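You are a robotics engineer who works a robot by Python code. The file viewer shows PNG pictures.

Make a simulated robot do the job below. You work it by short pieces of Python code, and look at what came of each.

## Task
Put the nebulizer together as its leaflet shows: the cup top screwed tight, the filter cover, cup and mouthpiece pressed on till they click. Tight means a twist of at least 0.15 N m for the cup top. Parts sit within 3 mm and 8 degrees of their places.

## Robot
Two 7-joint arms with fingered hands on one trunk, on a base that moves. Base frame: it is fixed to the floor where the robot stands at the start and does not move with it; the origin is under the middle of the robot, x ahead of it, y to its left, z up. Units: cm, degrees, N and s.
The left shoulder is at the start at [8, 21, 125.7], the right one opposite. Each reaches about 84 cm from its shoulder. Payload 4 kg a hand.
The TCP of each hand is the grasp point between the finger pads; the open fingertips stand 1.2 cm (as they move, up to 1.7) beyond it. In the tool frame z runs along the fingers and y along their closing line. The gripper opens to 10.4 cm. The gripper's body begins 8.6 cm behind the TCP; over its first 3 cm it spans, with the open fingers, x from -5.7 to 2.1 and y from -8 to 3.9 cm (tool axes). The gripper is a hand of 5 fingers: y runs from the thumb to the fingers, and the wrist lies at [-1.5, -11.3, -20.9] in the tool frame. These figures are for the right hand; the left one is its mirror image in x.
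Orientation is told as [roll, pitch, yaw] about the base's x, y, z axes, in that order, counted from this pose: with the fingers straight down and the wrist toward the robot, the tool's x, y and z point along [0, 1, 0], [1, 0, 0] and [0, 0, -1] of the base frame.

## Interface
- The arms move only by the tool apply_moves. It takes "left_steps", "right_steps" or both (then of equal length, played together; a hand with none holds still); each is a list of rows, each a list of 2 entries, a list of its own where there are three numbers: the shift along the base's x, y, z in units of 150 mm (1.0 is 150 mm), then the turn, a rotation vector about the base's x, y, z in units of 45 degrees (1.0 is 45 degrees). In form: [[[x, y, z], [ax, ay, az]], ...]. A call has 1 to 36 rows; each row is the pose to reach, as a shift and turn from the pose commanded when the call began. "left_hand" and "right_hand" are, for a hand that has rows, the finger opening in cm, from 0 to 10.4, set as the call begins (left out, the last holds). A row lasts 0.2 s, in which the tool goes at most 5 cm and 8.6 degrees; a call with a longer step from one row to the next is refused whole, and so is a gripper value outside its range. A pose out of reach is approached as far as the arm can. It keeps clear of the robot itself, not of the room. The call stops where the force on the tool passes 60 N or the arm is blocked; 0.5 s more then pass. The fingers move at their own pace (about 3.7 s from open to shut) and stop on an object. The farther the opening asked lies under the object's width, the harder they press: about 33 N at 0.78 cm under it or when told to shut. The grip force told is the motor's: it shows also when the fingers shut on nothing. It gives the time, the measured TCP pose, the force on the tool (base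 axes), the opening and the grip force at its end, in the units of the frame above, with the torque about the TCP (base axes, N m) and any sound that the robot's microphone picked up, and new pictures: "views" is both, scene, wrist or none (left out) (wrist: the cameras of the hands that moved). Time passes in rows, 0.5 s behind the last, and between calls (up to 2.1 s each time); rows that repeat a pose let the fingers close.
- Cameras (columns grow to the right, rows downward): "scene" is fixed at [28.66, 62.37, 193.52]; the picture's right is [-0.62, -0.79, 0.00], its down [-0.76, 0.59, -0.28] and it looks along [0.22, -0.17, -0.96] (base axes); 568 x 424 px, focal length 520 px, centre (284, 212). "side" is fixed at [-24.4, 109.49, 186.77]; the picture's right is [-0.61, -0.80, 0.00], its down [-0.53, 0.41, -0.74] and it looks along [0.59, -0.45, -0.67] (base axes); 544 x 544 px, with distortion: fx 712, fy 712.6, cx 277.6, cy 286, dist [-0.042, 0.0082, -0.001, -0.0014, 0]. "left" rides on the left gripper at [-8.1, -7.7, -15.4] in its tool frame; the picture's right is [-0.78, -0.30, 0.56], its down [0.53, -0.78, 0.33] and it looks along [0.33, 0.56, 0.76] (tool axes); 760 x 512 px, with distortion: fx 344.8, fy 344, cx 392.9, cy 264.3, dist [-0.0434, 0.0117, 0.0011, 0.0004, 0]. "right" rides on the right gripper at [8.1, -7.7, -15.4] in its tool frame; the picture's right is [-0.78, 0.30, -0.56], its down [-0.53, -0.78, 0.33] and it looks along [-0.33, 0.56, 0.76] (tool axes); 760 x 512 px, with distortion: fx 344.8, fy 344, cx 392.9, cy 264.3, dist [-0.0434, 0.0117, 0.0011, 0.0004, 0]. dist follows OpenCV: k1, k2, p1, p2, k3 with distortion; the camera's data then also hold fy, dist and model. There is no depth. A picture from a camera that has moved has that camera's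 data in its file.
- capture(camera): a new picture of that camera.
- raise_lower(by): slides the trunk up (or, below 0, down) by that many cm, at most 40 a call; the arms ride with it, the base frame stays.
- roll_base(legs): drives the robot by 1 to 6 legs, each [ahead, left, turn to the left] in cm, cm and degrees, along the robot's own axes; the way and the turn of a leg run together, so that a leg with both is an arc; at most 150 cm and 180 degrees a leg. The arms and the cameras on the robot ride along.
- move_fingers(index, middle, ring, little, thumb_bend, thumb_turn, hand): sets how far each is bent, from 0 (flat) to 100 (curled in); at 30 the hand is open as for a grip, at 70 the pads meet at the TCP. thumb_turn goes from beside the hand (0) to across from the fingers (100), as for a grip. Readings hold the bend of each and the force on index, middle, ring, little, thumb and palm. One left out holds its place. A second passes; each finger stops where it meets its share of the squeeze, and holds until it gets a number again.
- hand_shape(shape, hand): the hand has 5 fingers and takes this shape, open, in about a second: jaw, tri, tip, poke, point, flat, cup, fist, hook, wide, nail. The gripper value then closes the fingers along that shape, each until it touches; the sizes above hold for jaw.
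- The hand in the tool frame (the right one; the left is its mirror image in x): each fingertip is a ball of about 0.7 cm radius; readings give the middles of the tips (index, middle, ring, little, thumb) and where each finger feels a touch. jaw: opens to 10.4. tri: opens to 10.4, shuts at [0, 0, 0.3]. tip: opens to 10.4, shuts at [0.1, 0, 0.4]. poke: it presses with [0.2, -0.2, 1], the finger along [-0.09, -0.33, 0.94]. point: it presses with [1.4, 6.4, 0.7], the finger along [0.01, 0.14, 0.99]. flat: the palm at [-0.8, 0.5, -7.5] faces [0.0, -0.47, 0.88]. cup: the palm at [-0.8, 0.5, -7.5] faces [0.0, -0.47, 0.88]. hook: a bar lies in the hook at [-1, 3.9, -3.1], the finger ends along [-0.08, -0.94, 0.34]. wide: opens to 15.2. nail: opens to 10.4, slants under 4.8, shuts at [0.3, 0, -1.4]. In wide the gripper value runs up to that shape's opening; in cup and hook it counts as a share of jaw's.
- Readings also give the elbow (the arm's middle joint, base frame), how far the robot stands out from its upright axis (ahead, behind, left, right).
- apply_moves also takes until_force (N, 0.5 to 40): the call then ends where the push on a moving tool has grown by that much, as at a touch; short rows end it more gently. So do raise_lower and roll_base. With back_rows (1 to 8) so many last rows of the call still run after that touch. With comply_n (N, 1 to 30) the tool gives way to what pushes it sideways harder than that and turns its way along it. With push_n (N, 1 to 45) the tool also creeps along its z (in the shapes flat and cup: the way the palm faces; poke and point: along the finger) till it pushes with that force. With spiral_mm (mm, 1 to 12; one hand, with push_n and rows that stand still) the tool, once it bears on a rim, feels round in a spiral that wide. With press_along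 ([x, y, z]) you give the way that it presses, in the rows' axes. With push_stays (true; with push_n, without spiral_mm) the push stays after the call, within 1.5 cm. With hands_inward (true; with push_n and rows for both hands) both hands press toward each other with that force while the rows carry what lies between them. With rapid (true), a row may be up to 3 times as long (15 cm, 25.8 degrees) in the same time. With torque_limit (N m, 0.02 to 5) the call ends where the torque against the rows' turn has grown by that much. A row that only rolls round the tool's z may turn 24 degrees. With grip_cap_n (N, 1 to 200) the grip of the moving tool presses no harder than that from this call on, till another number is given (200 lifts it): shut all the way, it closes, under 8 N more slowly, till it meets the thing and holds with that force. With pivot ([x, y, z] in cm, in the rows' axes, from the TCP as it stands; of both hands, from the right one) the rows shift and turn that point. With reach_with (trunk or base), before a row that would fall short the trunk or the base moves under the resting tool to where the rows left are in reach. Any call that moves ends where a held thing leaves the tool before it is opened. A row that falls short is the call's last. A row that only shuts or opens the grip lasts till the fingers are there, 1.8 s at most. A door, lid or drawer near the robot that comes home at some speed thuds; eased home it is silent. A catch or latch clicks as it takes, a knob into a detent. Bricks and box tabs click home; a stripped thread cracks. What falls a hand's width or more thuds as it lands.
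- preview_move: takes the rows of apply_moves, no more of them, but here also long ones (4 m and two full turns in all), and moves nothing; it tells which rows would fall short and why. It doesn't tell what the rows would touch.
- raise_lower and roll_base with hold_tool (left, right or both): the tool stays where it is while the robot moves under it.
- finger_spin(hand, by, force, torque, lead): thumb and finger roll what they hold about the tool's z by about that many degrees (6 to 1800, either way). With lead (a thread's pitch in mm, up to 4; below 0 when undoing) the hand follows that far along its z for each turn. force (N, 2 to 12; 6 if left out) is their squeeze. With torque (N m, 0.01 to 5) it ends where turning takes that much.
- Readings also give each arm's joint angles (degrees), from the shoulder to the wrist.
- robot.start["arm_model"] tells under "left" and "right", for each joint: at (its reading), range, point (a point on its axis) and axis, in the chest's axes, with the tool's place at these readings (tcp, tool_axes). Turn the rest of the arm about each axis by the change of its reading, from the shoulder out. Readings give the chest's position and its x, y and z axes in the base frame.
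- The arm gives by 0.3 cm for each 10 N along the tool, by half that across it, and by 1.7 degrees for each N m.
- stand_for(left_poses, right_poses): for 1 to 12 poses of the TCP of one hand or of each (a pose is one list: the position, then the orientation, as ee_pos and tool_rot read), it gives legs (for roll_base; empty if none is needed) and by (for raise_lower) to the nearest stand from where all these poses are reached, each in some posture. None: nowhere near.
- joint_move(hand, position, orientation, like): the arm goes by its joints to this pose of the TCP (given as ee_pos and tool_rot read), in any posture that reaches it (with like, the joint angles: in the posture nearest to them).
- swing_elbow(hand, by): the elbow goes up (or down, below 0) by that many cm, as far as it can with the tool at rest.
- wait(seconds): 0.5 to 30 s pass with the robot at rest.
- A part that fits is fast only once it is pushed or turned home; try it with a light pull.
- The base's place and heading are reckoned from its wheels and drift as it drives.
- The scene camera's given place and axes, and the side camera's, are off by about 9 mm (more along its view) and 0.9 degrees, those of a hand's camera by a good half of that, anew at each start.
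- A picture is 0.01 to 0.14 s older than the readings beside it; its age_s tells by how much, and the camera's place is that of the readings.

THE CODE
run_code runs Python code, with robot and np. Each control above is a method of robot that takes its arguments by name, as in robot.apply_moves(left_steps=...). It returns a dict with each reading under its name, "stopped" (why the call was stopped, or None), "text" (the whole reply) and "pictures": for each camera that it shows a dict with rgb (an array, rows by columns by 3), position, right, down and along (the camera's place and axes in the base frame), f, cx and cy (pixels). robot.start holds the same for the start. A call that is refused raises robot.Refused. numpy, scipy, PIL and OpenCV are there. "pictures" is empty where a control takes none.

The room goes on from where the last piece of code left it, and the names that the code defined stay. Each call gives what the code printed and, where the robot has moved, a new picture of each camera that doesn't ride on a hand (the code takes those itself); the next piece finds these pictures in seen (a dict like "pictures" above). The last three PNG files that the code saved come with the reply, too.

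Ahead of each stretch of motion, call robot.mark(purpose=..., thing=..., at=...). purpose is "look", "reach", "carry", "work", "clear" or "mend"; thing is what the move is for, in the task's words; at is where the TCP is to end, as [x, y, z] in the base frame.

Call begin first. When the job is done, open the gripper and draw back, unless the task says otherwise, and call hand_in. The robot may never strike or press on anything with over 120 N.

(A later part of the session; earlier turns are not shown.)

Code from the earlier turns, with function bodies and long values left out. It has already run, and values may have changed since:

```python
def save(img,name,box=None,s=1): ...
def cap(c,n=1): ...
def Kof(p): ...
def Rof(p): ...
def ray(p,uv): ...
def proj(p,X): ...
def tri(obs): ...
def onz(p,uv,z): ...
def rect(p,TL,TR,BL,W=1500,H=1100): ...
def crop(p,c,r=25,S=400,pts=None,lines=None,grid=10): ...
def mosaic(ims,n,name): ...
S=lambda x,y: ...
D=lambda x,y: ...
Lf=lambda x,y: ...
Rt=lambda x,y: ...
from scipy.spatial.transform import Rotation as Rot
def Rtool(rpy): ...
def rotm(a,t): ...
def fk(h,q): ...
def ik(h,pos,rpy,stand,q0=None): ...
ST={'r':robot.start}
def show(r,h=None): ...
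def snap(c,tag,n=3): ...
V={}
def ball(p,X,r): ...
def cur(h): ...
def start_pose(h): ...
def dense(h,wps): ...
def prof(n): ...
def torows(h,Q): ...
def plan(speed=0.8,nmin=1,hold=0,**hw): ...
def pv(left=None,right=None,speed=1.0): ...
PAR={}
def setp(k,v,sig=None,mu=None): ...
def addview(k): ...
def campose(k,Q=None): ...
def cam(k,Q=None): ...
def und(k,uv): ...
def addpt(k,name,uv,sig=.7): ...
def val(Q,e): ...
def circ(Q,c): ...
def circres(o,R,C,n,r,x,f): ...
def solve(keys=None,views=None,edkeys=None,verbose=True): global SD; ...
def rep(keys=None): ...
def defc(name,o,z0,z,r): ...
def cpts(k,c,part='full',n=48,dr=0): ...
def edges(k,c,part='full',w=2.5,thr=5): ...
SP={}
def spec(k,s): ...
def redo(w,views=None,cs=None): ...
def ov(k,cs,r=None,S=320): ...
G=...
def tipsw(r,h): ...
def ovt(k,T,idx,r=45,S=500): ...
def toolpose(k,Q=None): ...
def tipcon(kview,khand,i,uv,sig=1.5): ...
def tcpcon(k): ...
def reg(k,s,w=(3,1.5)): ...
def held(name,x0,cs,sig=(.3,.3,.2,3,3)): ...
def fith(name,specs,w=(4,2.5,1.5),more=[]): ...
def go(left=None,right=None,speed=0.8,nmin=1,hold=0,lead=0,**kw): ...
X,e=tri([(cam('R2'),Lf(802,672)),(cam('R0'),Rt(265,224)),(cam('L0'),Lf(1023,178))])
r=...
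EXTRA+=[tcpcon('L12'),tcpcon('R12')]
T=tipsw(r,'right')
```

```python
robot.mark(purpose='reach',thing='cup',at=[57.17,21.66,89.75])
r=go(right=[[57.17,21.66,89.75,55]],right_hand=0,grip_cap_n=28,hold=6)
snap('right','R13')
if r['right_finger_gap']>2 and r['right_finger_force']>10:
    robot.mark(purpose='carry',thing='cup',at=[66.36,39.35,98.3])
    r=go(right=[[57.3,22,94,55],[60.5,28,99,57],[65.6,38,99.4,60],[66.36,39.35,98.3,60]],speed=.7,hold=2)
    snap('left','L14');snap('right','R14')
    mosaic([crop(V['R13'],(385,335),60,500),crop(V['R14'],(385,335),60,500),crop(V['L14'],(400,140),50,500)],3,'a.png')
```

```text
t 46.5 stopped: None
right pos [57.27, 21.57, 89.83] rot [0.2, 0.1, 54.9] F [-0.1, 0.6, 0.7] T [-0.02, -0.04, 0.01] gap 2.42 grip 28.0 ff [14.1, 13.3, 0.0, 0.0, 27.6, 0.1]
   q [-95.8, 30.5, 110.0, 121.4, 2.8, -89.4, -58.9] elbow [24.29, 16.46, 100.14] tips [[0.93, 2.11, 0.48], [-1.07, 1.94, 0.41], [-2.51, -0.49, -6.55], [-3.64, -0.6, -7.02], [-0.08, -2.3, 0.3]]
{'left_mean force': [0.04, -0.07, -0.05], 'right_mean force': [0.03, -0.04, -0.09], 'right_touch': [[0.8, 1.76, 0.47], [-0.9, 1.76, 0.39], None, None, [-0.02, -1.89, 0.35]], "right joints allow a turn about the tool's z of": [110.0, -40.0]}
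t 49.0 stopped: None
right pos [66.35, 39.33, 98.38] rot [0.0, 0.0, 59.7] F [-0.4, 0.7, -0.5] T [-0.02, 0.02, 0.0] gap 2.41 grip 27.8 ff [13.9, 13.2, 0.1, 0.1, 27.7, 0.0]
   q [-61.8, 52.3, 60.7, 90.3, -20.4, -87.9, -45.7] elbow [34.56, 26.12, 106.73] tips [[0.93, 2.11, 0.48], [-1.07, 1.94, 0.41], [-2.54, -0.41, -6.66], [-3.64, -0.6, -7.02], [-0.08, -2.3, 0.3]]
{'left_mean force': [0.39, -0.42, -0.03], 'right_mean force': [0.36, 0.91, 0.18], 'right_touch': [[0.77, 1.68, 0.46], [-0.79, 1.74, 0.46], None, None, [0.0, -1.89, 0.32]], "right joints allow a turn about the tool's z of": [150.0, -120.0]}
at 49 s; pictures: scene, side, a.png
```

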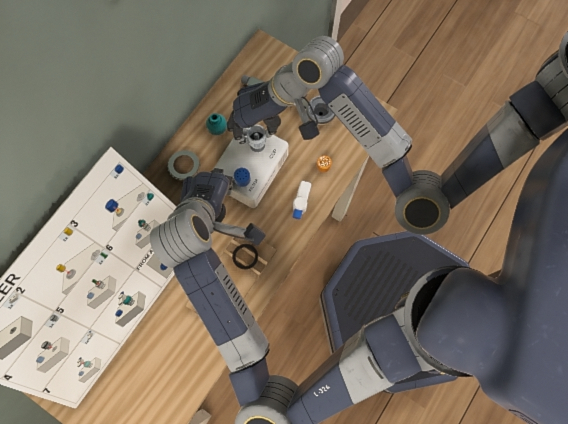

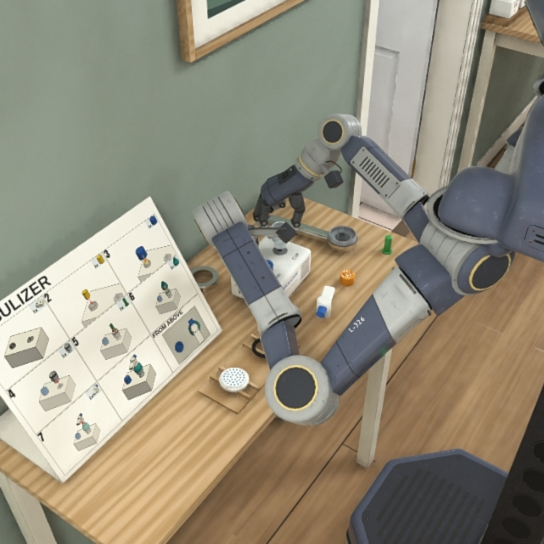

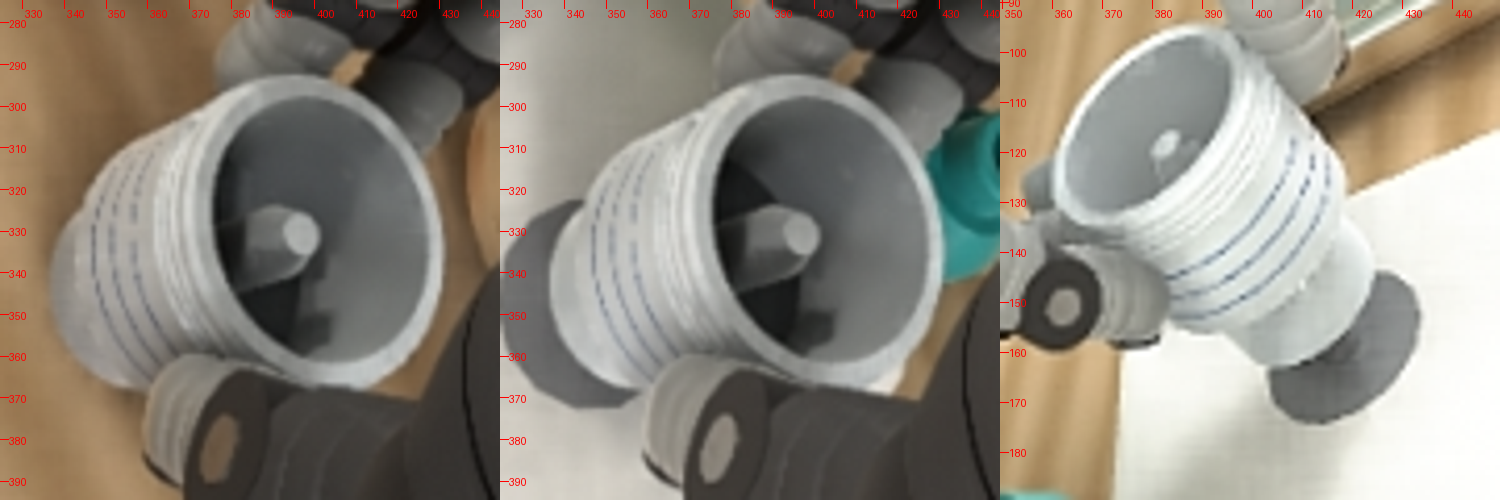

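```python
EXTRA+=[tcpcon('L14'),tcpcon('R14')]
reg('L14','cpD:-100,100 ctI moT:f orT H6covT H6covB:n');reg('R14','cpD:-70,70 H6covT H6covB:n')
held('H7',[66.28,39.25,94.88],G['cup'])
fith('H7',{'L14':'cupI cupT:f cupN cupB:n','R14':'cupI cupT:f cupN cupB:-60,60'})
mosaic([ov(k,['H7cupT','H7cupI','H7cupN','H7cupB','cpD'],None,600) for k in ['L14','R14']],2,'a.png');save(V['R14']['rgb'],'b.png',None,1.3)
```

```text
L14 [-0.11  0.03 -0.06  0.   -0.   -0.  ] tool [ 57.95  53.91 100.  ] [ -0.15   0.11 -44.83]
R14 [ 0.06  0.09 -0.03  0.04 -0.04  0.03] tool [66.33 39.32 98.4 ] [6.000e-02 1.000e-02 5.966e+01]
H7 [66.23 39.22 94.93 -0.12  0.41] +- [0.02 0.02 0.01 0.23 0.28]
at 49 s; pictures: a.png, b.png
```

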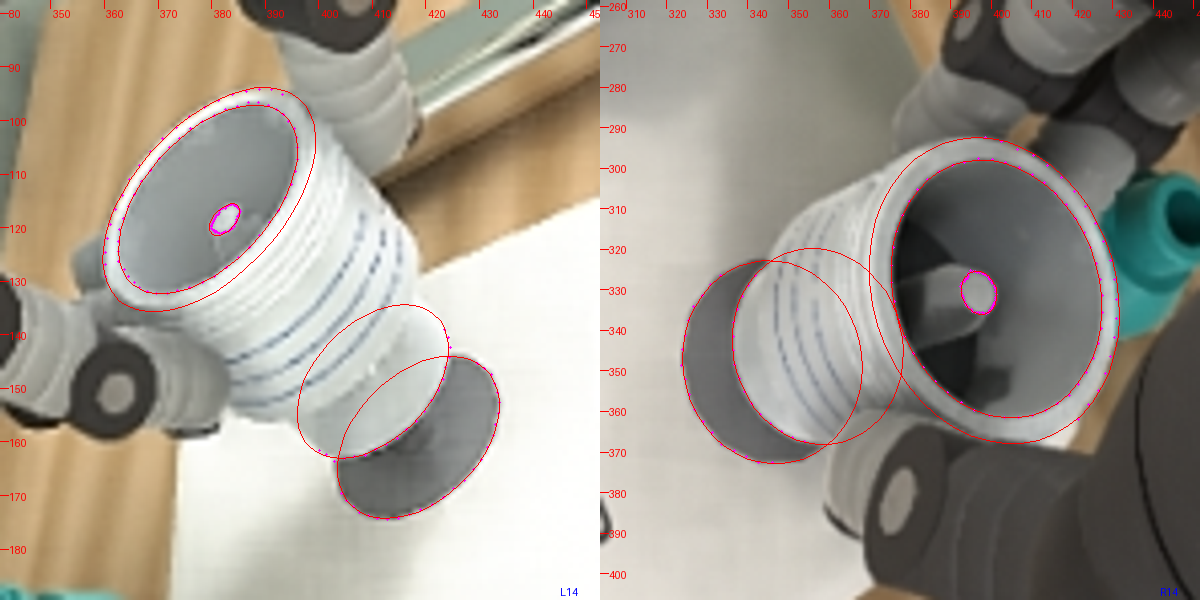

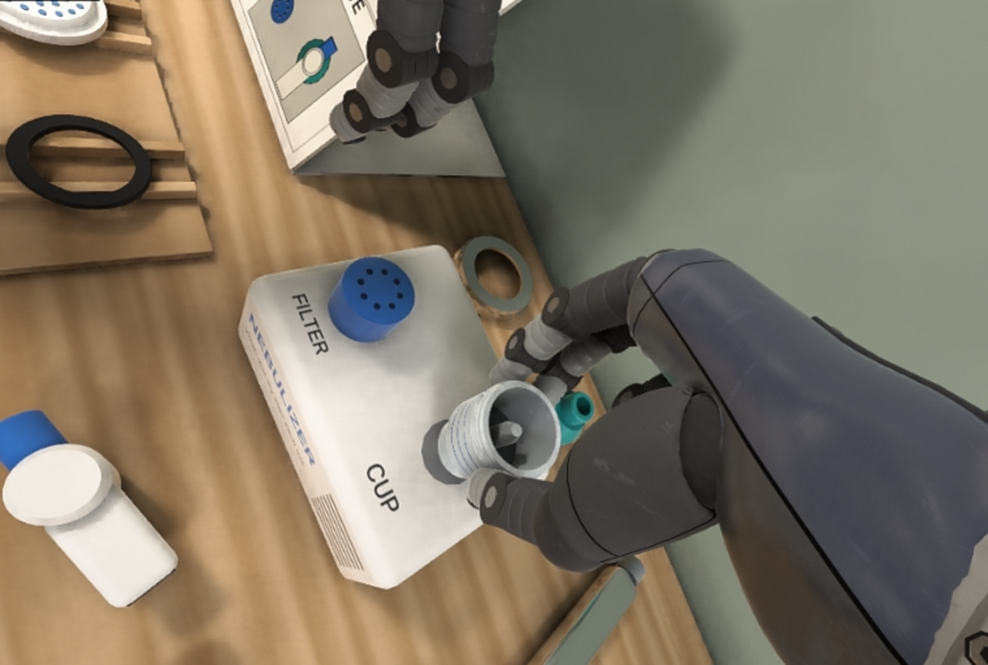

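```python
robot.mark(purpose='carry',thing='cup',at=[66.45,39.35,96.75])
r=go(right=[[66.45,39.35,97.8,60],[66.45,39.35,96.75,60]],nmin=7,until_force=6)
snap('left','L15');snap('right','R15')
reg('L15','ctI moT:f orT H6covT H6covB:n');reg('R15','H6covT H6covB:n moT')
held('H8',[66.32,39.22,r['right_ee_pos'][2]-3.46],G['cup'])
fith('H8',{'L15':'cupI cupT:f cupN','R15':'cupI cupT:f cupN'})
mosaic([ov(k,['H8cupT','H8cupI','H8cupN','H8cupB','cpD'],None,500) for k in ['L15','R15']],2,'a.png')
```

```text
t 50.7 stopped: None
right pos [66.44, 39.29, 96.83] rot [0.2, -0.1, 59.9] F [-0.5, 0.9, 2.0] T [0.03, -0.01, 0.02] gap 2.41 grip 27.8 ff [14.1, 13.6, 0.1, 0.0, 27.6, 0.0]
   q [-62.3, 51.0, 62.6, 89.3, -19.3, -85.6, -46.8] elbow [34.57, 25.65, 106.36] tips [[0.93, 2.11, 0.48], [-1.07, 1.94, 0.41], [-2.54, -0.41, -6.66], [-3.64, -0.6, -7.02], [-0.08, -2.3, 0.3]]
{'right_touch': [[0.79, 1.73, 0.43], [-0.72, 1.67, 0.35], None, None, [-0.02, -1.88, 0.27]], "right joints allow a turn about the tool's z of": [160.0, -120.0]}
L15 [-0.1   0.01 -0.03 -0.   -0.   -0.02] tool [57.95 53.89 99.97] [ -0.14   0.09 -44.84]
R15 [ 0.03 -0.    0.    0.05 -0.01 -0.13] tool [66.43 39.29 96.98] [ 0.25 -0.06 59.85]
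H8 [66.34 39.2  93.48  0.2   0.25] +- [0.04 0.04 0.02 0.43 0.54]
at 51 s; pictures: scene, side, a.png
```

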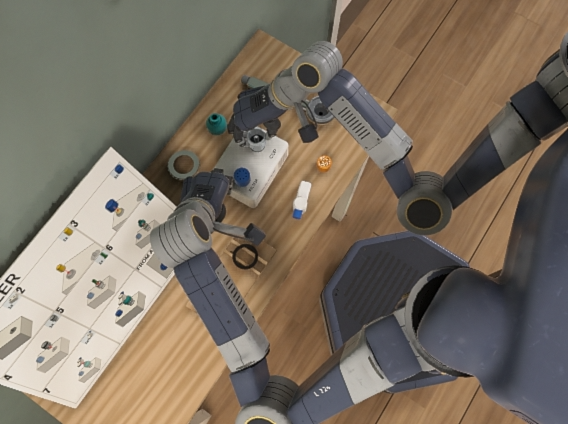

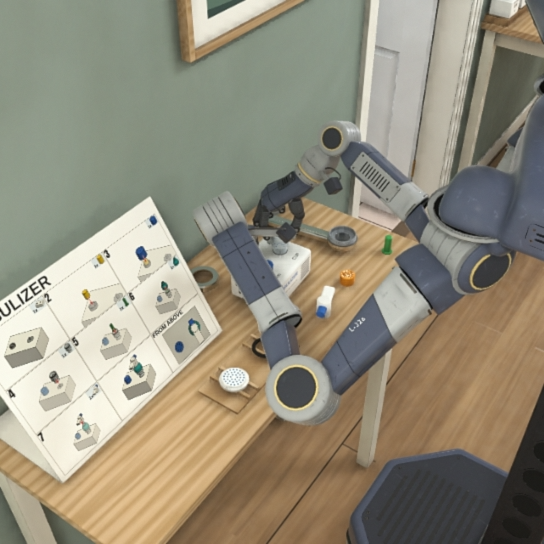

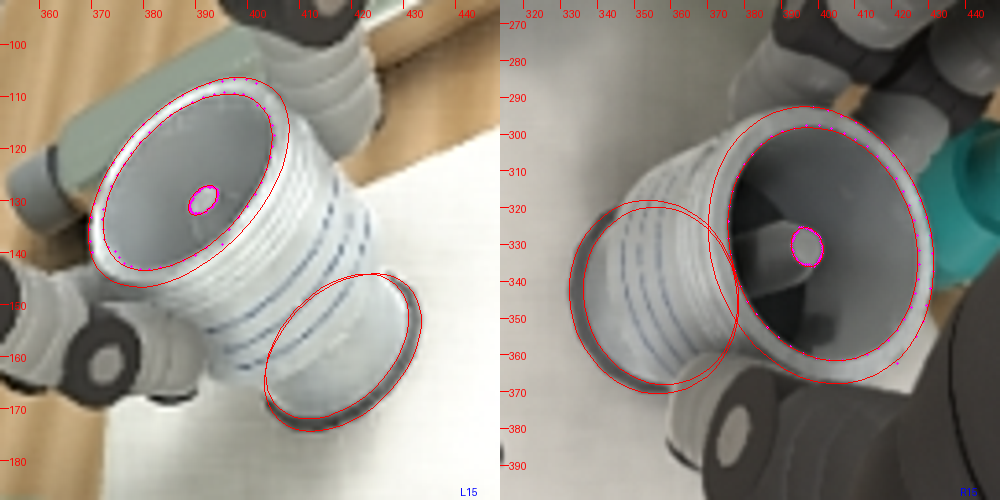

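```python
robot.mark(purpose='work',thing='cup',at=[66.45,39.35,96.6])
r=go(right=[[66.45,39.37,95.75,60]],nmin=7,hold=1,until_force=22)
if 'heard' in r:
    r=go(right=[[66.44,39.35,96.88,60]],nmin=4,hold=2)
```

```text
t 52.5 stopped: None
right pos [66.64, 39.4, 96.66] rot [0.2, -0.4, 59.8] F [-0.6, -1.6, 15.9] T [-0.09, 0.06, -0.03] gap 2.52 grip 28.1 ff [14.5, 14.7, 0.1, 0.0, 30.5, 0.0]
   q [-62.3, 50.5, 62.6, 88.8, -18.6, -84.7, -46.6] elbow [34.34, 25.43, 106.01] tips [[1.04, 1.98, 0.38], [-0.95, 2.06, 0.27], [-2.54, -0.41, -6.66], [-3.64, -0.6, -7.02], [-0.01, -2.44, 0.4]]
{'right_touch': [[0.8, 1.57, 0.37], [-0.7, 1.56, 0.4], None, None, [-0.01, -1.98, 0.28]], "right joints allow a turn about the tool's z of": [160.0, -120.0], 'heard': 'snap'}
t 53.8 stopped: None
right pos [66.52, 39.35, 96.86] rot [0.2, 0.1, 59.9] F [2.8, 0.1, -2.9] T [0.0, -0.01, -0.09] gap 2.47 grip 28.1 ff [14.6, 13.9, 0.0, 0.1, 27.1, 0.1]
   q [-62.2, 50.8, 62.2, 89.2, -19.1, -85.7, -46.4] elbow [34.37, 25.53, 105.97] tips [[1.04, 1.98, 0.38], [-0.88, 1.85, 0.33], [-2.54, -0.41, -6.66], [-3.64, -0.6, -7.02], [-0.01, -2.44, 0.4]]
{'left_mean force': [0.09, 0.17, -0.04], 'right_mean force': [1.24, 0.3, -2.33], 'right_touch': [[0.76, 1.7, 0.36], [-0.68, 1.6, 0.35], None, None, [0.0, -2.01, 0.26]], "right joints allow a turn about the tool's z of": [160.0, -120.0]}
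at 54 s; pictures: scene, side
```

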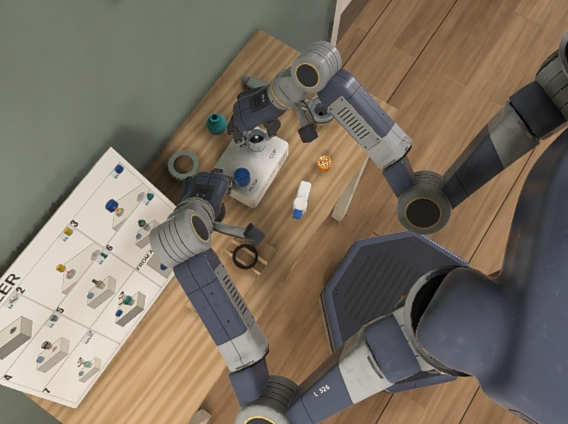

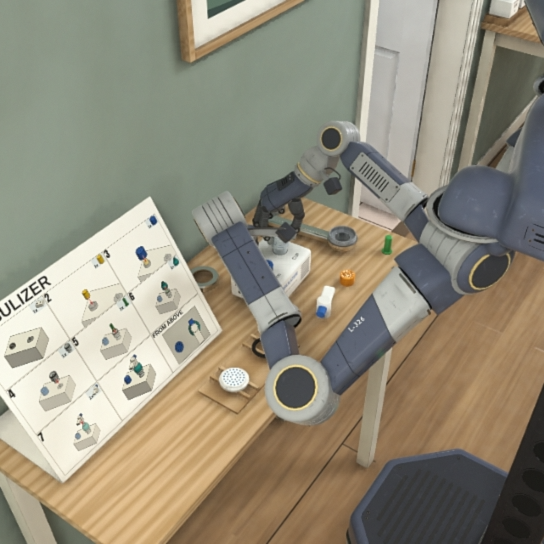

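```python
defc('cupF','cup','zt',2.0,'r_cupI');spec('R2','cupF:140,220');spec('R0','cupF:140,220');spec('R12','cupF:160,200')
ks=[('R2','cupF'),('R0','cupF'),('R12','cupF')]
for w in [4,2]:
    for k,c in ks: edges(k,c,SP[(k,c)],w,3)
    solve(['h_cupF'],edkeys=ks)
rep()
mosaic([ov(k,['cupF','cupI'],None,400) for k in ['R2','R0','R12']],3,'a.png')
pv(right=[[66.44,39.35,100.3,60],[60,20,98,50],[58.46,15.14,94,45],[58.46,15.14,90.05,45],[58.46,15.14,96,45],[66.4,39.3,103,60],[66.4,39.3,99,60]])
```

```text
cost 52.6 n 114
cost 47.0 n 113
h_cupF [1.78] +- [0.04]
every row is in reach
right fingertips at the last pose, as now bent (base frame): [[66.6, 41.4, 98.7], [68.2, 40.5, 98.7], [68.4, 37.6, 105.7], [69.3, 36.8, 106.1], [65.2, 37.1, 98.8]]
at 54 s; pictures: scene, side, a.png
```

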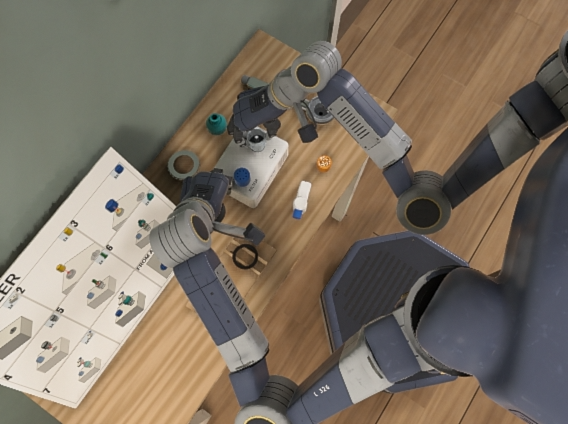

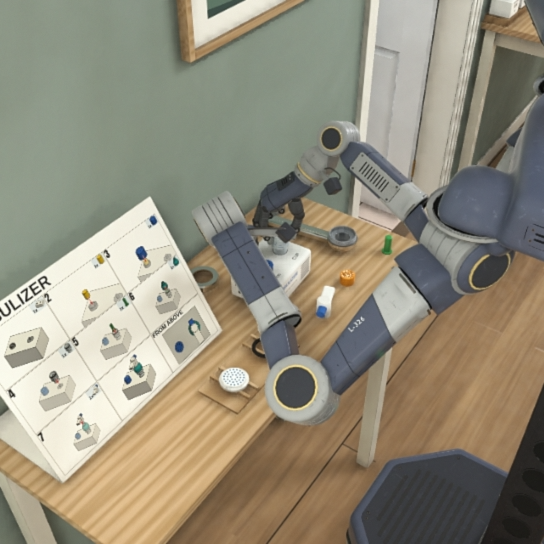

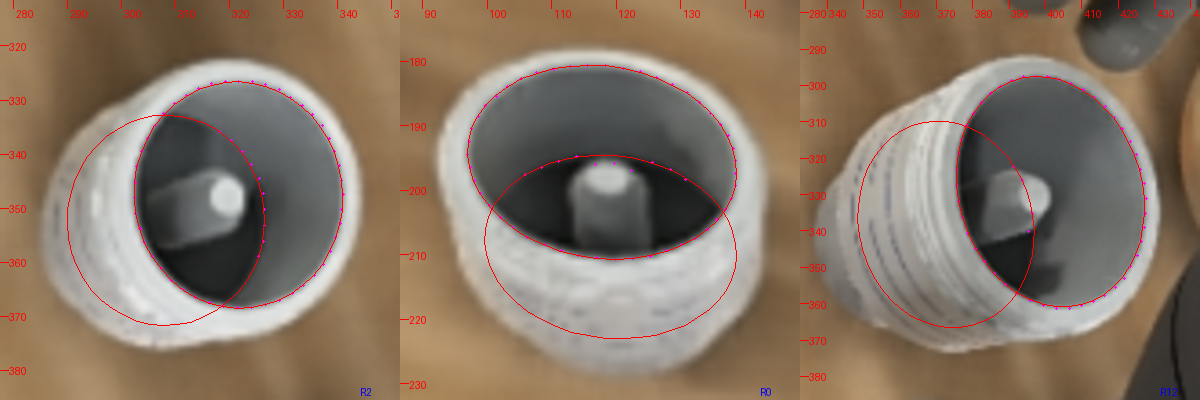

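```python
robot.mark(purpose='reach',thing='baffle',at=[58.42,15.16,89.95])
r=go(right=[[66.44,39.35,100.3,60],[60,20,98,50],[58.42,15.16,94,45],[58.42,15.16,89.95,45]],right_hand=4.6,lead=3,speed=.75)
snap('left','L16');snap('right','R16')
EXTRA+=[tcpcon('L16'),tcpcon('R16')]
reg('L16','ctI moT:f orT H6covT H6covB:n');reg('R16','bafT bafB:n moT orT orB:n')
held('H9',[66.32,39.22,93.35],G['cup'])
fith('H9',{'L16':'cupI cupT:f cupN'})
T=tipsw(r,'right');mosaic([ovt('R16',T,[0,1,4],90,600),ov('L16',['H9cupT','H9cupI','H9cupN','H9cupB','cpD'],None,600)],2,'a.png')
```

```text
t 58.0 stopped: None
right pos [58.42, 15.09, 89.97] rot [0.2, 0.0, 45.1] F [-0.4, -0.1, -1.1] T [0.02, -0.02, -0.02] gap 4.62 grip 0.2 ff [0.1, 0.0, 0.0, 0.0, 0.0, 0.0]
   q [-87.3, 32.8, 117.1, 124.9, 4.6, -91.7, -64.7] elbow [26.01, 19.12, 100.67] tips [[0.9, 2.99, 0.41], [-0.91, 3.01, 0.43], [-2.48, -0.71, -5.55], [-3.48, -0.78, -6.2], [0.0, -3.09, 0.31]]
{"right joints allow a turn about the tool's z of": [60.0, -40.0]}
L16 [-0.11  0.02 -0.06  0.02 -0.02 -0.01] tool [ 57.97  53.93 100.  ] [ -0.17   0.14 -44.82]
R16 [ 0.05 -0.09 -0.    0.    0.    0.05] tool [58.46 15.17 90.02] [ 2.100e-01 -3.000e-02  4.512e+01]
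H9 [ 6.635e+01  3.923e+01  9.336e+01 -9.000e-02 -4.200e-01] +- [0.15 0.12 0.11 0.72 0.76]
at 58 s; pictures: scene, side, a.png
```

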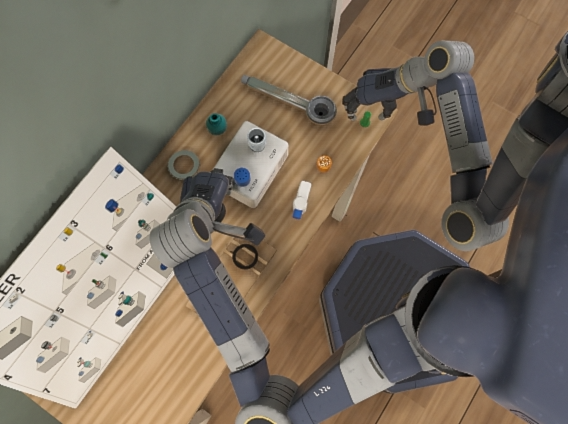

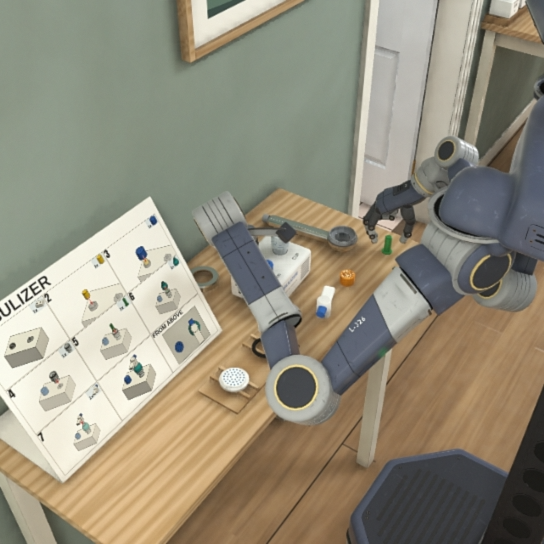

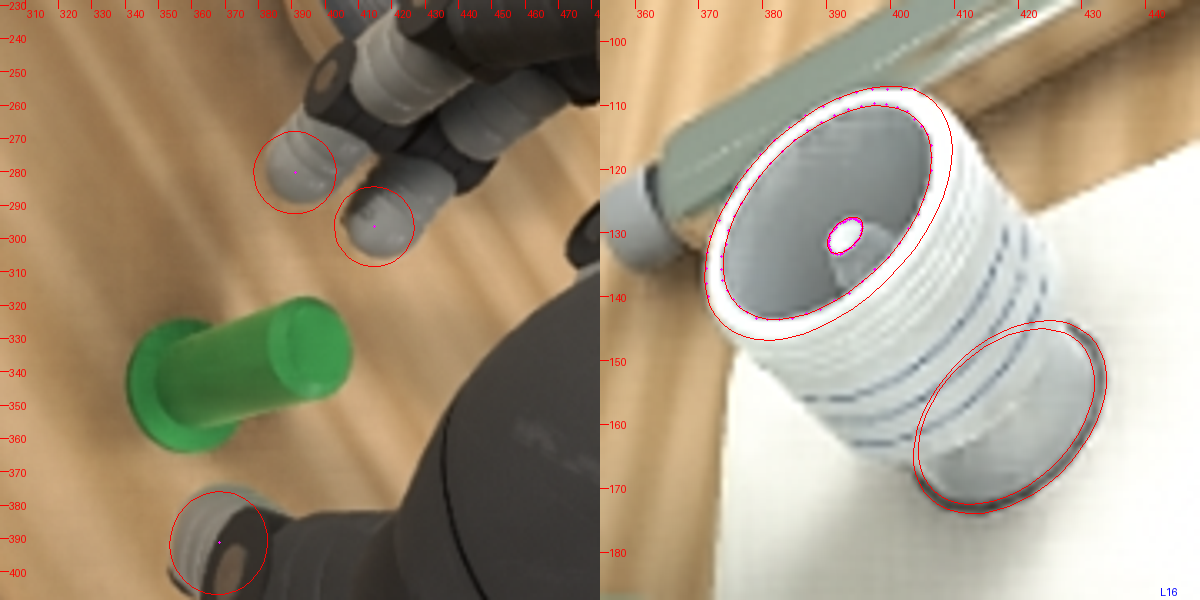

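```python
robot.mark(purpose='reach',thing='baffle',at=[58.44,15.1,89.95])
r=go(right=[[58.44,15.1,89.95,45]],right_hand=0,grip_cap_n=9,hold=8)
snap('right','R17')
if r['right_finger_gap']>0.3 and r['right_finger_force']>4:
    robot.mark(purpose='carry',thing='baffle',at=[66.4,39.33,102.0])
    r=go(right=[[58.6,15.6,94.5,45],[61.5,25,102,52],[65.8,38,103,59],[66.4,39.33,102.0,60]],speed=.7,hold=2)
    snap('left','L18');snap('right','R18')
    EXTRA+=[tcpcon('L18'),tcpcon('R18')]
    reg('L18','ctI moT:f orT H6covT H6covB:n H9cupI:n');reg('R18','H6covT H6covB:n moT H9cupI:n')
    held('H10',[66.33,39.22,98.4],G['baf'])
    fith('H10',{'L18':'bafT bafB:n','R18':'bafT bafB:n'})
    mosaic([ov(k,['H10bafT','H10bafB','H9cupI'],None,600) for k in ['L18','R18']],2,'a.png')
```

```text
t 61.6 stopped: None
right pos [58.45, 14.95, 90.1] rot [0.1, 0.0, 44.9] F [-0.1, -0.2, 0.3] T [0.02, 0.01, -0.04] gap 0.66 grip 8.0 ff [4.7, 5.3, 0.1, 0.1, 8.5, 0.0]
   q [-87.0, 32.7, 116.8, 125.0, 4.5, -91.9, -64.6] elbow [26.14, 18.99, 100.97] tips [[0.9, 0.96, 0.38], [-0.88, 0.95, 0.36], [-2.55, -0.48, -6.43], [-3.73, -0.65, -7.09], [0.11, -1.26, 0.3]]
{'left_mean force': [-0.13, 0.07, -0.2], 'right_mean force': [0.11, 0.03, 0.21], 'right_touch': [[0.5, 0.63, 0.42], [-0.58, 0.62, 0.41], None, None, [-0.01, -0.84, 0.3]], "right joints allow a turn about the tool's z of": [60.0, -40.0]}
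t 64.7 stopped: None
right pos [66.33, 39.33, 102.18] rot [0.0, 0.1, 59.4] F [-0.4, 0.4, -0.6] T [0.0, 0.0, 0.0] gap 0.66 grip 9.3 ff [4.2, 5.4, 0.0, 0.1, 8.4, 0.0]
   q [-58.9, 54.7, 54.5, 91.3, -21.3, -93.4, -43.2] elbow [36.2, 26.44, 107.33] tips [[0.9, 0.96, 0.38], [-0.88, 0.95, 0.36], [-2.47, -0.37, -6.47], [-3.73, -0.65, -7.09], [0.11, -1.26, 0.3]]
{'left_mean force': [0.14, -0.09, 0.12], 'right_mean force': [0.02, 0.31, -0.34], 'right_touch': [[0.51, 0.65, 0.42], [-0.6, 0.54, 0.33], None, None, [-0.17, -0.83, 0.32]], "right joints allow a turn about the tool's z of": [150.0, -120.0]}
L18 [-0.1   0.03 -0.06 -0.   -0.01 -0.  ] tool [ 57.96  53.92 100.  ] [ -0.16   0.11 -44.84]
R18 [-0.02  0.01 -0.08  0.1   0.   -0.06] tool [ 66.29  39.32 102.12] [3.000e-02 5.000e-02 5.958e+01]
H10 [66.21 39.1  98.31  0.97  2.65] +- [0.02 0.02 0.03 0.39 0.37]
at 65 s; pictures: scene, side, a.png
```

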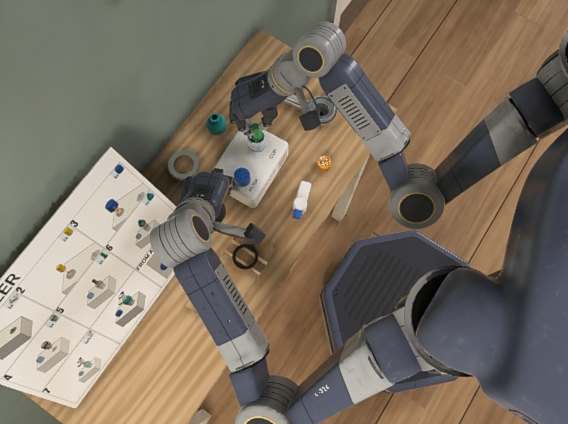

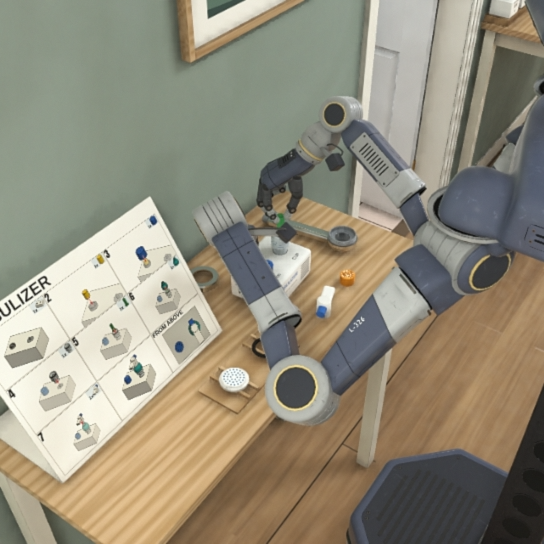

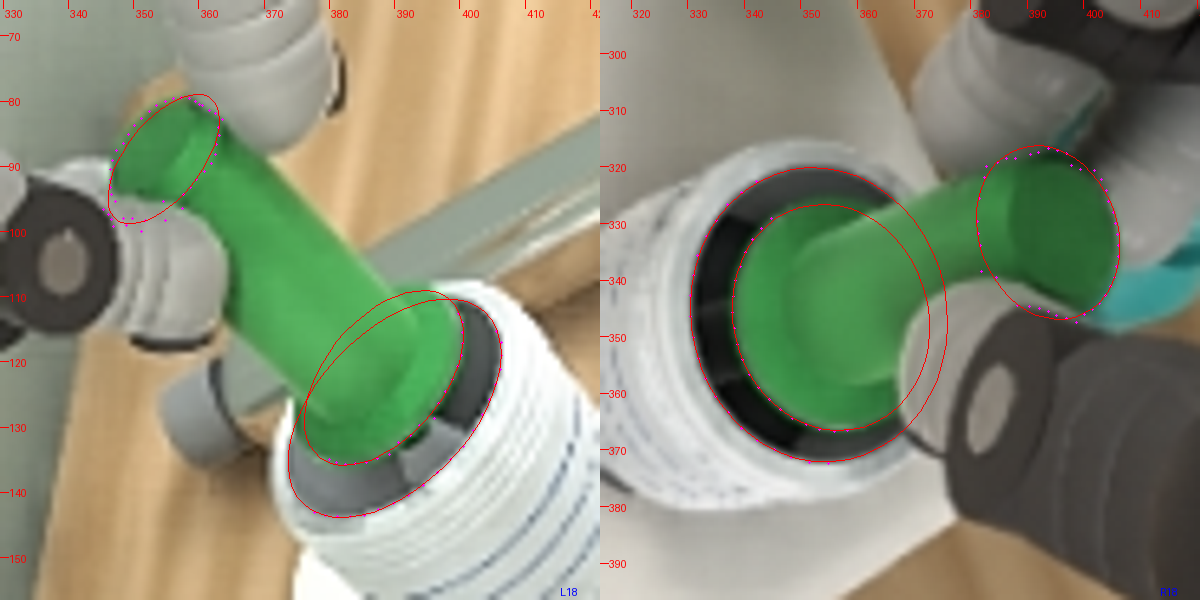

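```python
def tilted(yaw,rx,ry):
    return (Rot.from_rotvec([rx,ry,0],degrees=True)*Rot.from_euler('z',yaw,degrees=True)).as_euler('xyz',degrees=True).tolist()
o=tilted(60,2.3,-.9)
robot.mark(purpose='carry',thing='baffle',at=[66.46,39.29,98.85])
r=go(right=[[66.46,39.29,101.4]+o,[66.45,39.29,98.85]+o],nmin=11,until_force=3)
snap('left','L19');snap('right','R19')
reg('L19','ctI moT:f orT H6covT H6covB:n');reg('R19','H6covT H6covB:n moT')
held('H11',[66.33,39.22,r['right_ee_pos'][2]-3.82],G['baf'])
fith('H11',{'L19':'bafT:f','R19':'bafT:f'})
mosaic([ov(k,['H11bafT','H9cupI'],45,600) for k in ['L19','R19']],2,'a.png')
```

```text
t 67.3 stopped: None
right pos [66.44, 39.32, 98.89] rot [0.7, -2.2, 59.7] F [-1.3, 0.1, 0.8] T [0.04, 0.06, -0.01] gap 0.79 grip 9.0 ff [4.6, 5.6, 0.1, 0.1, 8.9, 0.0]
   q [-60.8, 50.2, 58.9, 91.9, -16.4, -88.2, -44.8] elbow [34.91, 25.37, 105.81] tips [[0.9, 0.96, 0.38], [-0.82, 0.95, 0.38], [-2.47, -0.37, -6.47], [-3.73, -0.65, -7.09], [0.11, -1.26, 0.3]]
{'right_touch': [[0.54, 0.64, 0.39], [-0.45, 0.52, 0.36], None, None, [-0.01, -0.8, 0.29]], "right joints allow a turn about the tool's z of": [160.0, -130.0]}
L19 [-0.1   0.03 -0.03  0.   -0.   -0.02] tool [57.97 53.91 99.97] [ -0.15   0.11 -44.84]
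R19 [ 0.07 -0.01 -0.    0.02 -0.03 -0.06] tool [66.43 39.23 98.98] [ 0.77 -2.14 59.66]
H11 [66.41 39.16 95.21 -0.28 -0.12] +- [0.16 0.15 0.06 2.44 2.48]
at 67 s; pictures: scene, side, a.png
```

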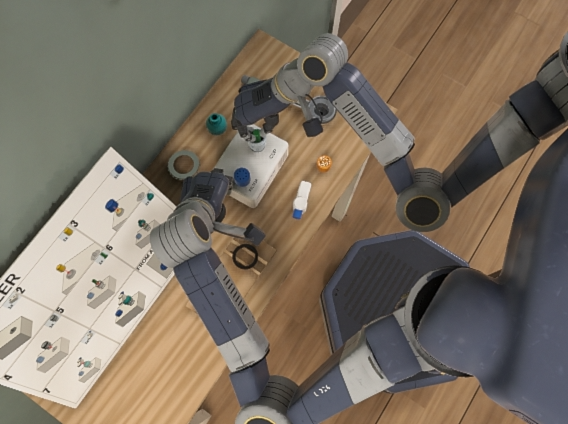

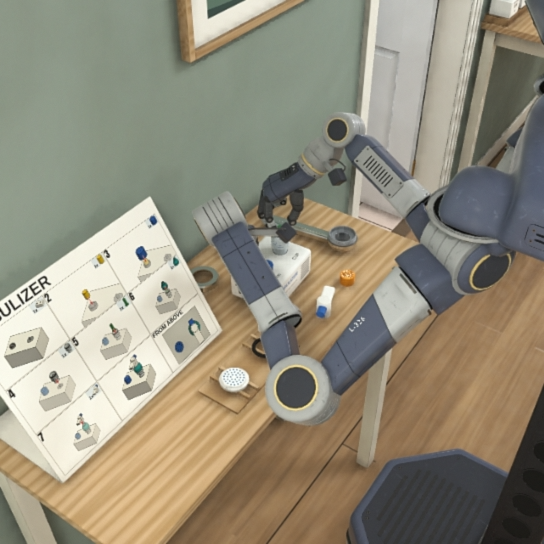

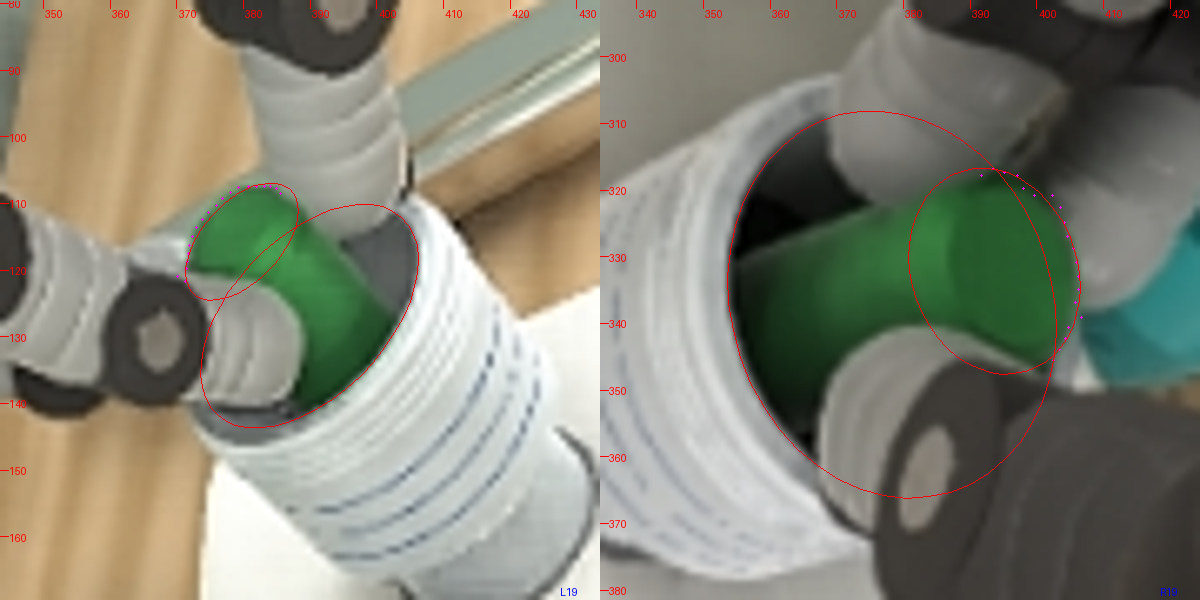

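```python
print(ST['r']['stands out'])
hd=np.radians(18.1);av=np.array([np.cos(hd),np.sin(hd)]);lv=np.array([-av[1],av[0]]);B=np.array([18.11,20.25])
al=lambda X:np.array([(np.array(X)[:2]-B)@av,(np.array(X)[:2]-B)@lv]).round(2)
print('tcp',al(ST['r']['right_ee_pos']),'ctop',al(PAR['ctop']),'corner2',al(PAR['p_corner2']))
for k,us in {'R1':[Lf(372,262),Lf(916,640),Lf(700,492)],'L5':[(787/1.5,0),(520/1.5,323/1.5)]}.items():
    print(k,[al(onz(cam(k),u,86.35)) for u in us])
def aline(a,z,l0=-80,l1=80): return np.array([np.r_[B+a*av+l*lv,z] for l in np.linspace(l0,l1,60)])
ims=[]
for k,c in [('R0',(290,272)),('L0',(480,305)),('L0',(590,160))]:
    p=cam(k);ims.append(crop(p,c,30,500,lines=[proj(p,aline(a,0)) for a in (66,70,74)]))
defc('ctS','ctop','zt',1.7,'r_ctB');defc('ctC','ctop','zt',3.1,1.4)
for k in ['R1','L5','side0']: ims.append(ov(k,['ctT','ctB','ctS','ctC'],None,500))
mosaic(ims,3,'a.png')
p=cam('side0')
for u in [(184,62),(300,3)]:
    o_,v=ray(p,u);t_=(71-al(o_)[0])/(v[:2]@av);X=o_+v*t_;print('picture',al(X),X[2])
```

```text
[57.4, 27.0, 51.3, 29.9]
tcp [51.86  3.11] ctop [64.04  1.95] corner2 [ 70.43 -24.27]
R1 [array([70.74, 23.39]), array([ 70.61, -24.37]), array([70.52, -1.92])]
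L5 [array([ 70.55, -18.73]), array([70.64, 10.39])]
picture [71.    6.11] 130.4988748126498
picture [ 71.   -32.67] 129.56560092803642
at 67 s; pictures: a.png
```

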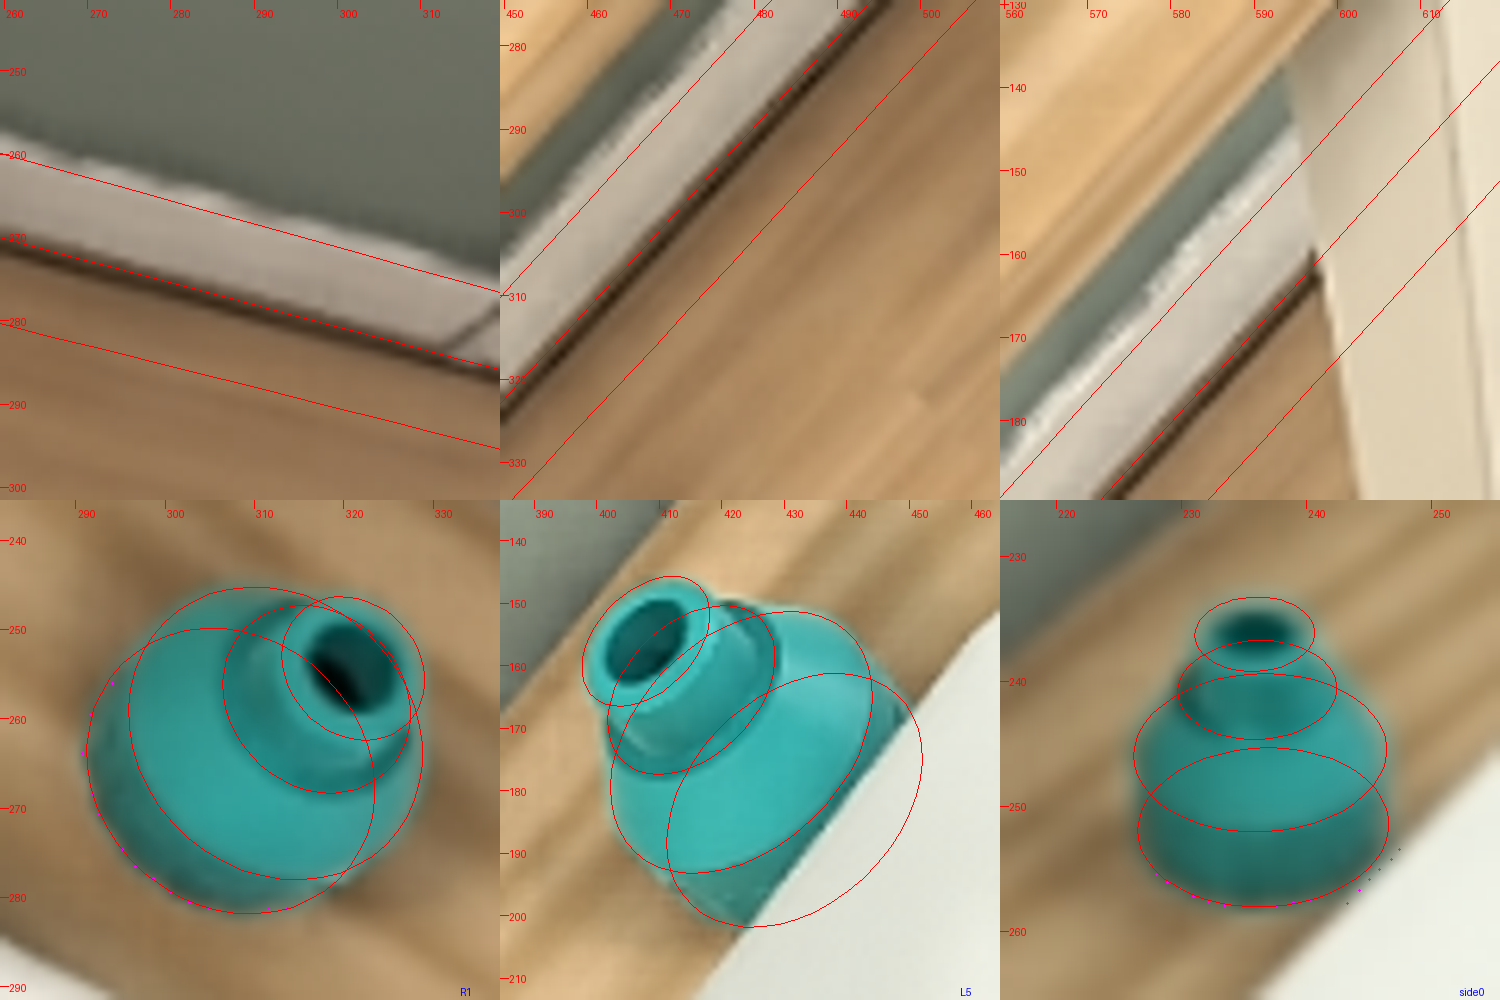

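```python
pv(right=[[66.45,39.3,101.3,61],[76,41.3,99,76],[78.4,42.1,92,78],[78.4,42.1,87.6,78]])
pv(right=[[66.45,39.3,99,170]])
pv(right=[[66.45,39.3,98,-100]])
```

```text
every row is in reach
right fingertips at the last pose, as now bent (base frame): [[77.7, 43.1, 87.3], [79.4, 42.8, 87.3], [80.8, 41.1, 94.2], [81.9, 40.6, 94.8], [78.1, 40.7, 87.4]]
every row is in reach
right fingertips at the last pose, as now bent (base frame): [[65.4, 38.5, 98.7], [65.6, 40.2, 98.7], [67.3, 41.6, 105.6], [67.7, 42.8, 106.2], [67.7, 39.0, 98.8]]
every row is in reach
right fingertips at the last pose, as now bent (base frame): [[67.2, 38.2, 97.7], [65.5, 38.4, 97.7], [64.1, 40.1, 104.6], [62.9, 40.5, 105.2], [66.7, 40.5, 97.8]]
at 67 s; pictures: scene, side
```

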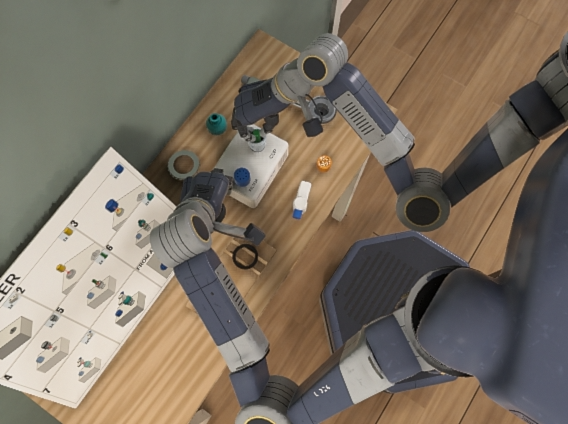

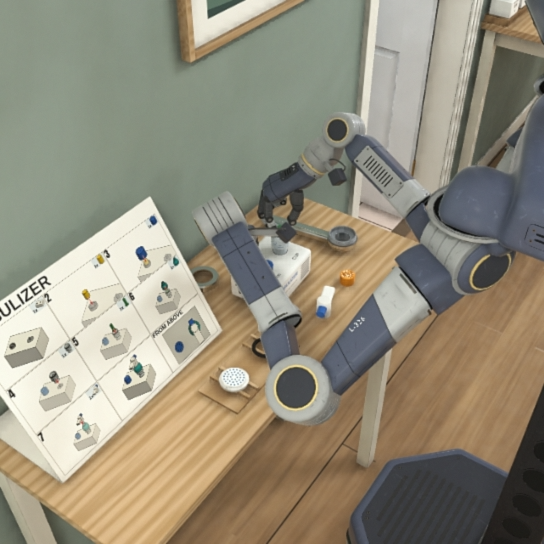

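```python
robot.mark(purpose='reach',thing='cup top',at=[77.5,41.8,94])
r=go(right=[[66.45,39.3,101.3,61],[75,41,99.5,75],[77.5,41.8,94,78]],right_hand=5.5,lead=3,speed=.55)
print(r['stands out'],al(r['right_ee_pos']),r['chest position'])
snap('left','L20');snap('right','R20')
EXTRA+=[tcpcon('L20'),tcpcon('R20')]
reg('L20','moT:f orT H6covT H6covB:n H9cupI:n');reg('R20','H6covT H6covB:n H9cupI:n ctI')
held('H12',[66.33,39.22,95.2],G['baf'],(.1,.1,.3,1,1))
fith('H12',{'L20':'bafT','R20':'bafT'})
G['ct']=['ctT','ctI','ctB','ctS','ctC']
mosaic([ov(k,['H12bafT','H9cupI'],None,500) for k in ['L20','R20']]+[ov('R20',G['ct'],None,500)],3,'a.png');save(V['R20']['rgb'],'b.png',None,1.3);save(V['L20']['rgb'],'c.png',None,1.3)
```

```text
t 71.6 stopped: None
right pos [77.44, 41.86, 94.0] rot [0.3, -0.1, 77.6] F [0.7, -0.6, 0.0] T [-0.02, -0.03, 0.01] gap 5.45 grip 0.0 ff [0.1, 0.1, 0.1, 0.0, 0.0, 0.0]
   q [-33.8, 62.4, 53.3, 49.6, -12.0, -79.5, -65.0] elbow [47.27, 24.11, 110.91] tips [[0.87, 3.54, 0.4], [-0.79, 3.43, 0.42], [-2.48, -0.74, -5.54], [-3.65, -0.76, -6.24], [-0.01, -3.52, 0.34]]
{"right joints allow a turn about the tool's z of": [120.0, -30.0]}
[69.5, 27.0, 51.3, 29.8] [63.11  2.11] [18.57, 20.73, 125.5]
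L20 [-0.1   0.03 -0.06  0.    0.01 -0.01] tool [ 57.96  53.92 100.  ] [ -0.15   0.1  -44.82]
R20 [-0.08 -0.05  0.   -0.14  0.04 -0.07] tool [77.46 41.78 94.02] [2.500e-01 4.000e-02 7.763e+01]
H12 [ 6.645e+01  3.923e+01  9.507e+01 -2.000e-02  5.200e-01] +- [0.05 0.05 0.02 0.71 0.7 ]
at 72 s; pictures: scene, side, a.png, b.png, c.png
```

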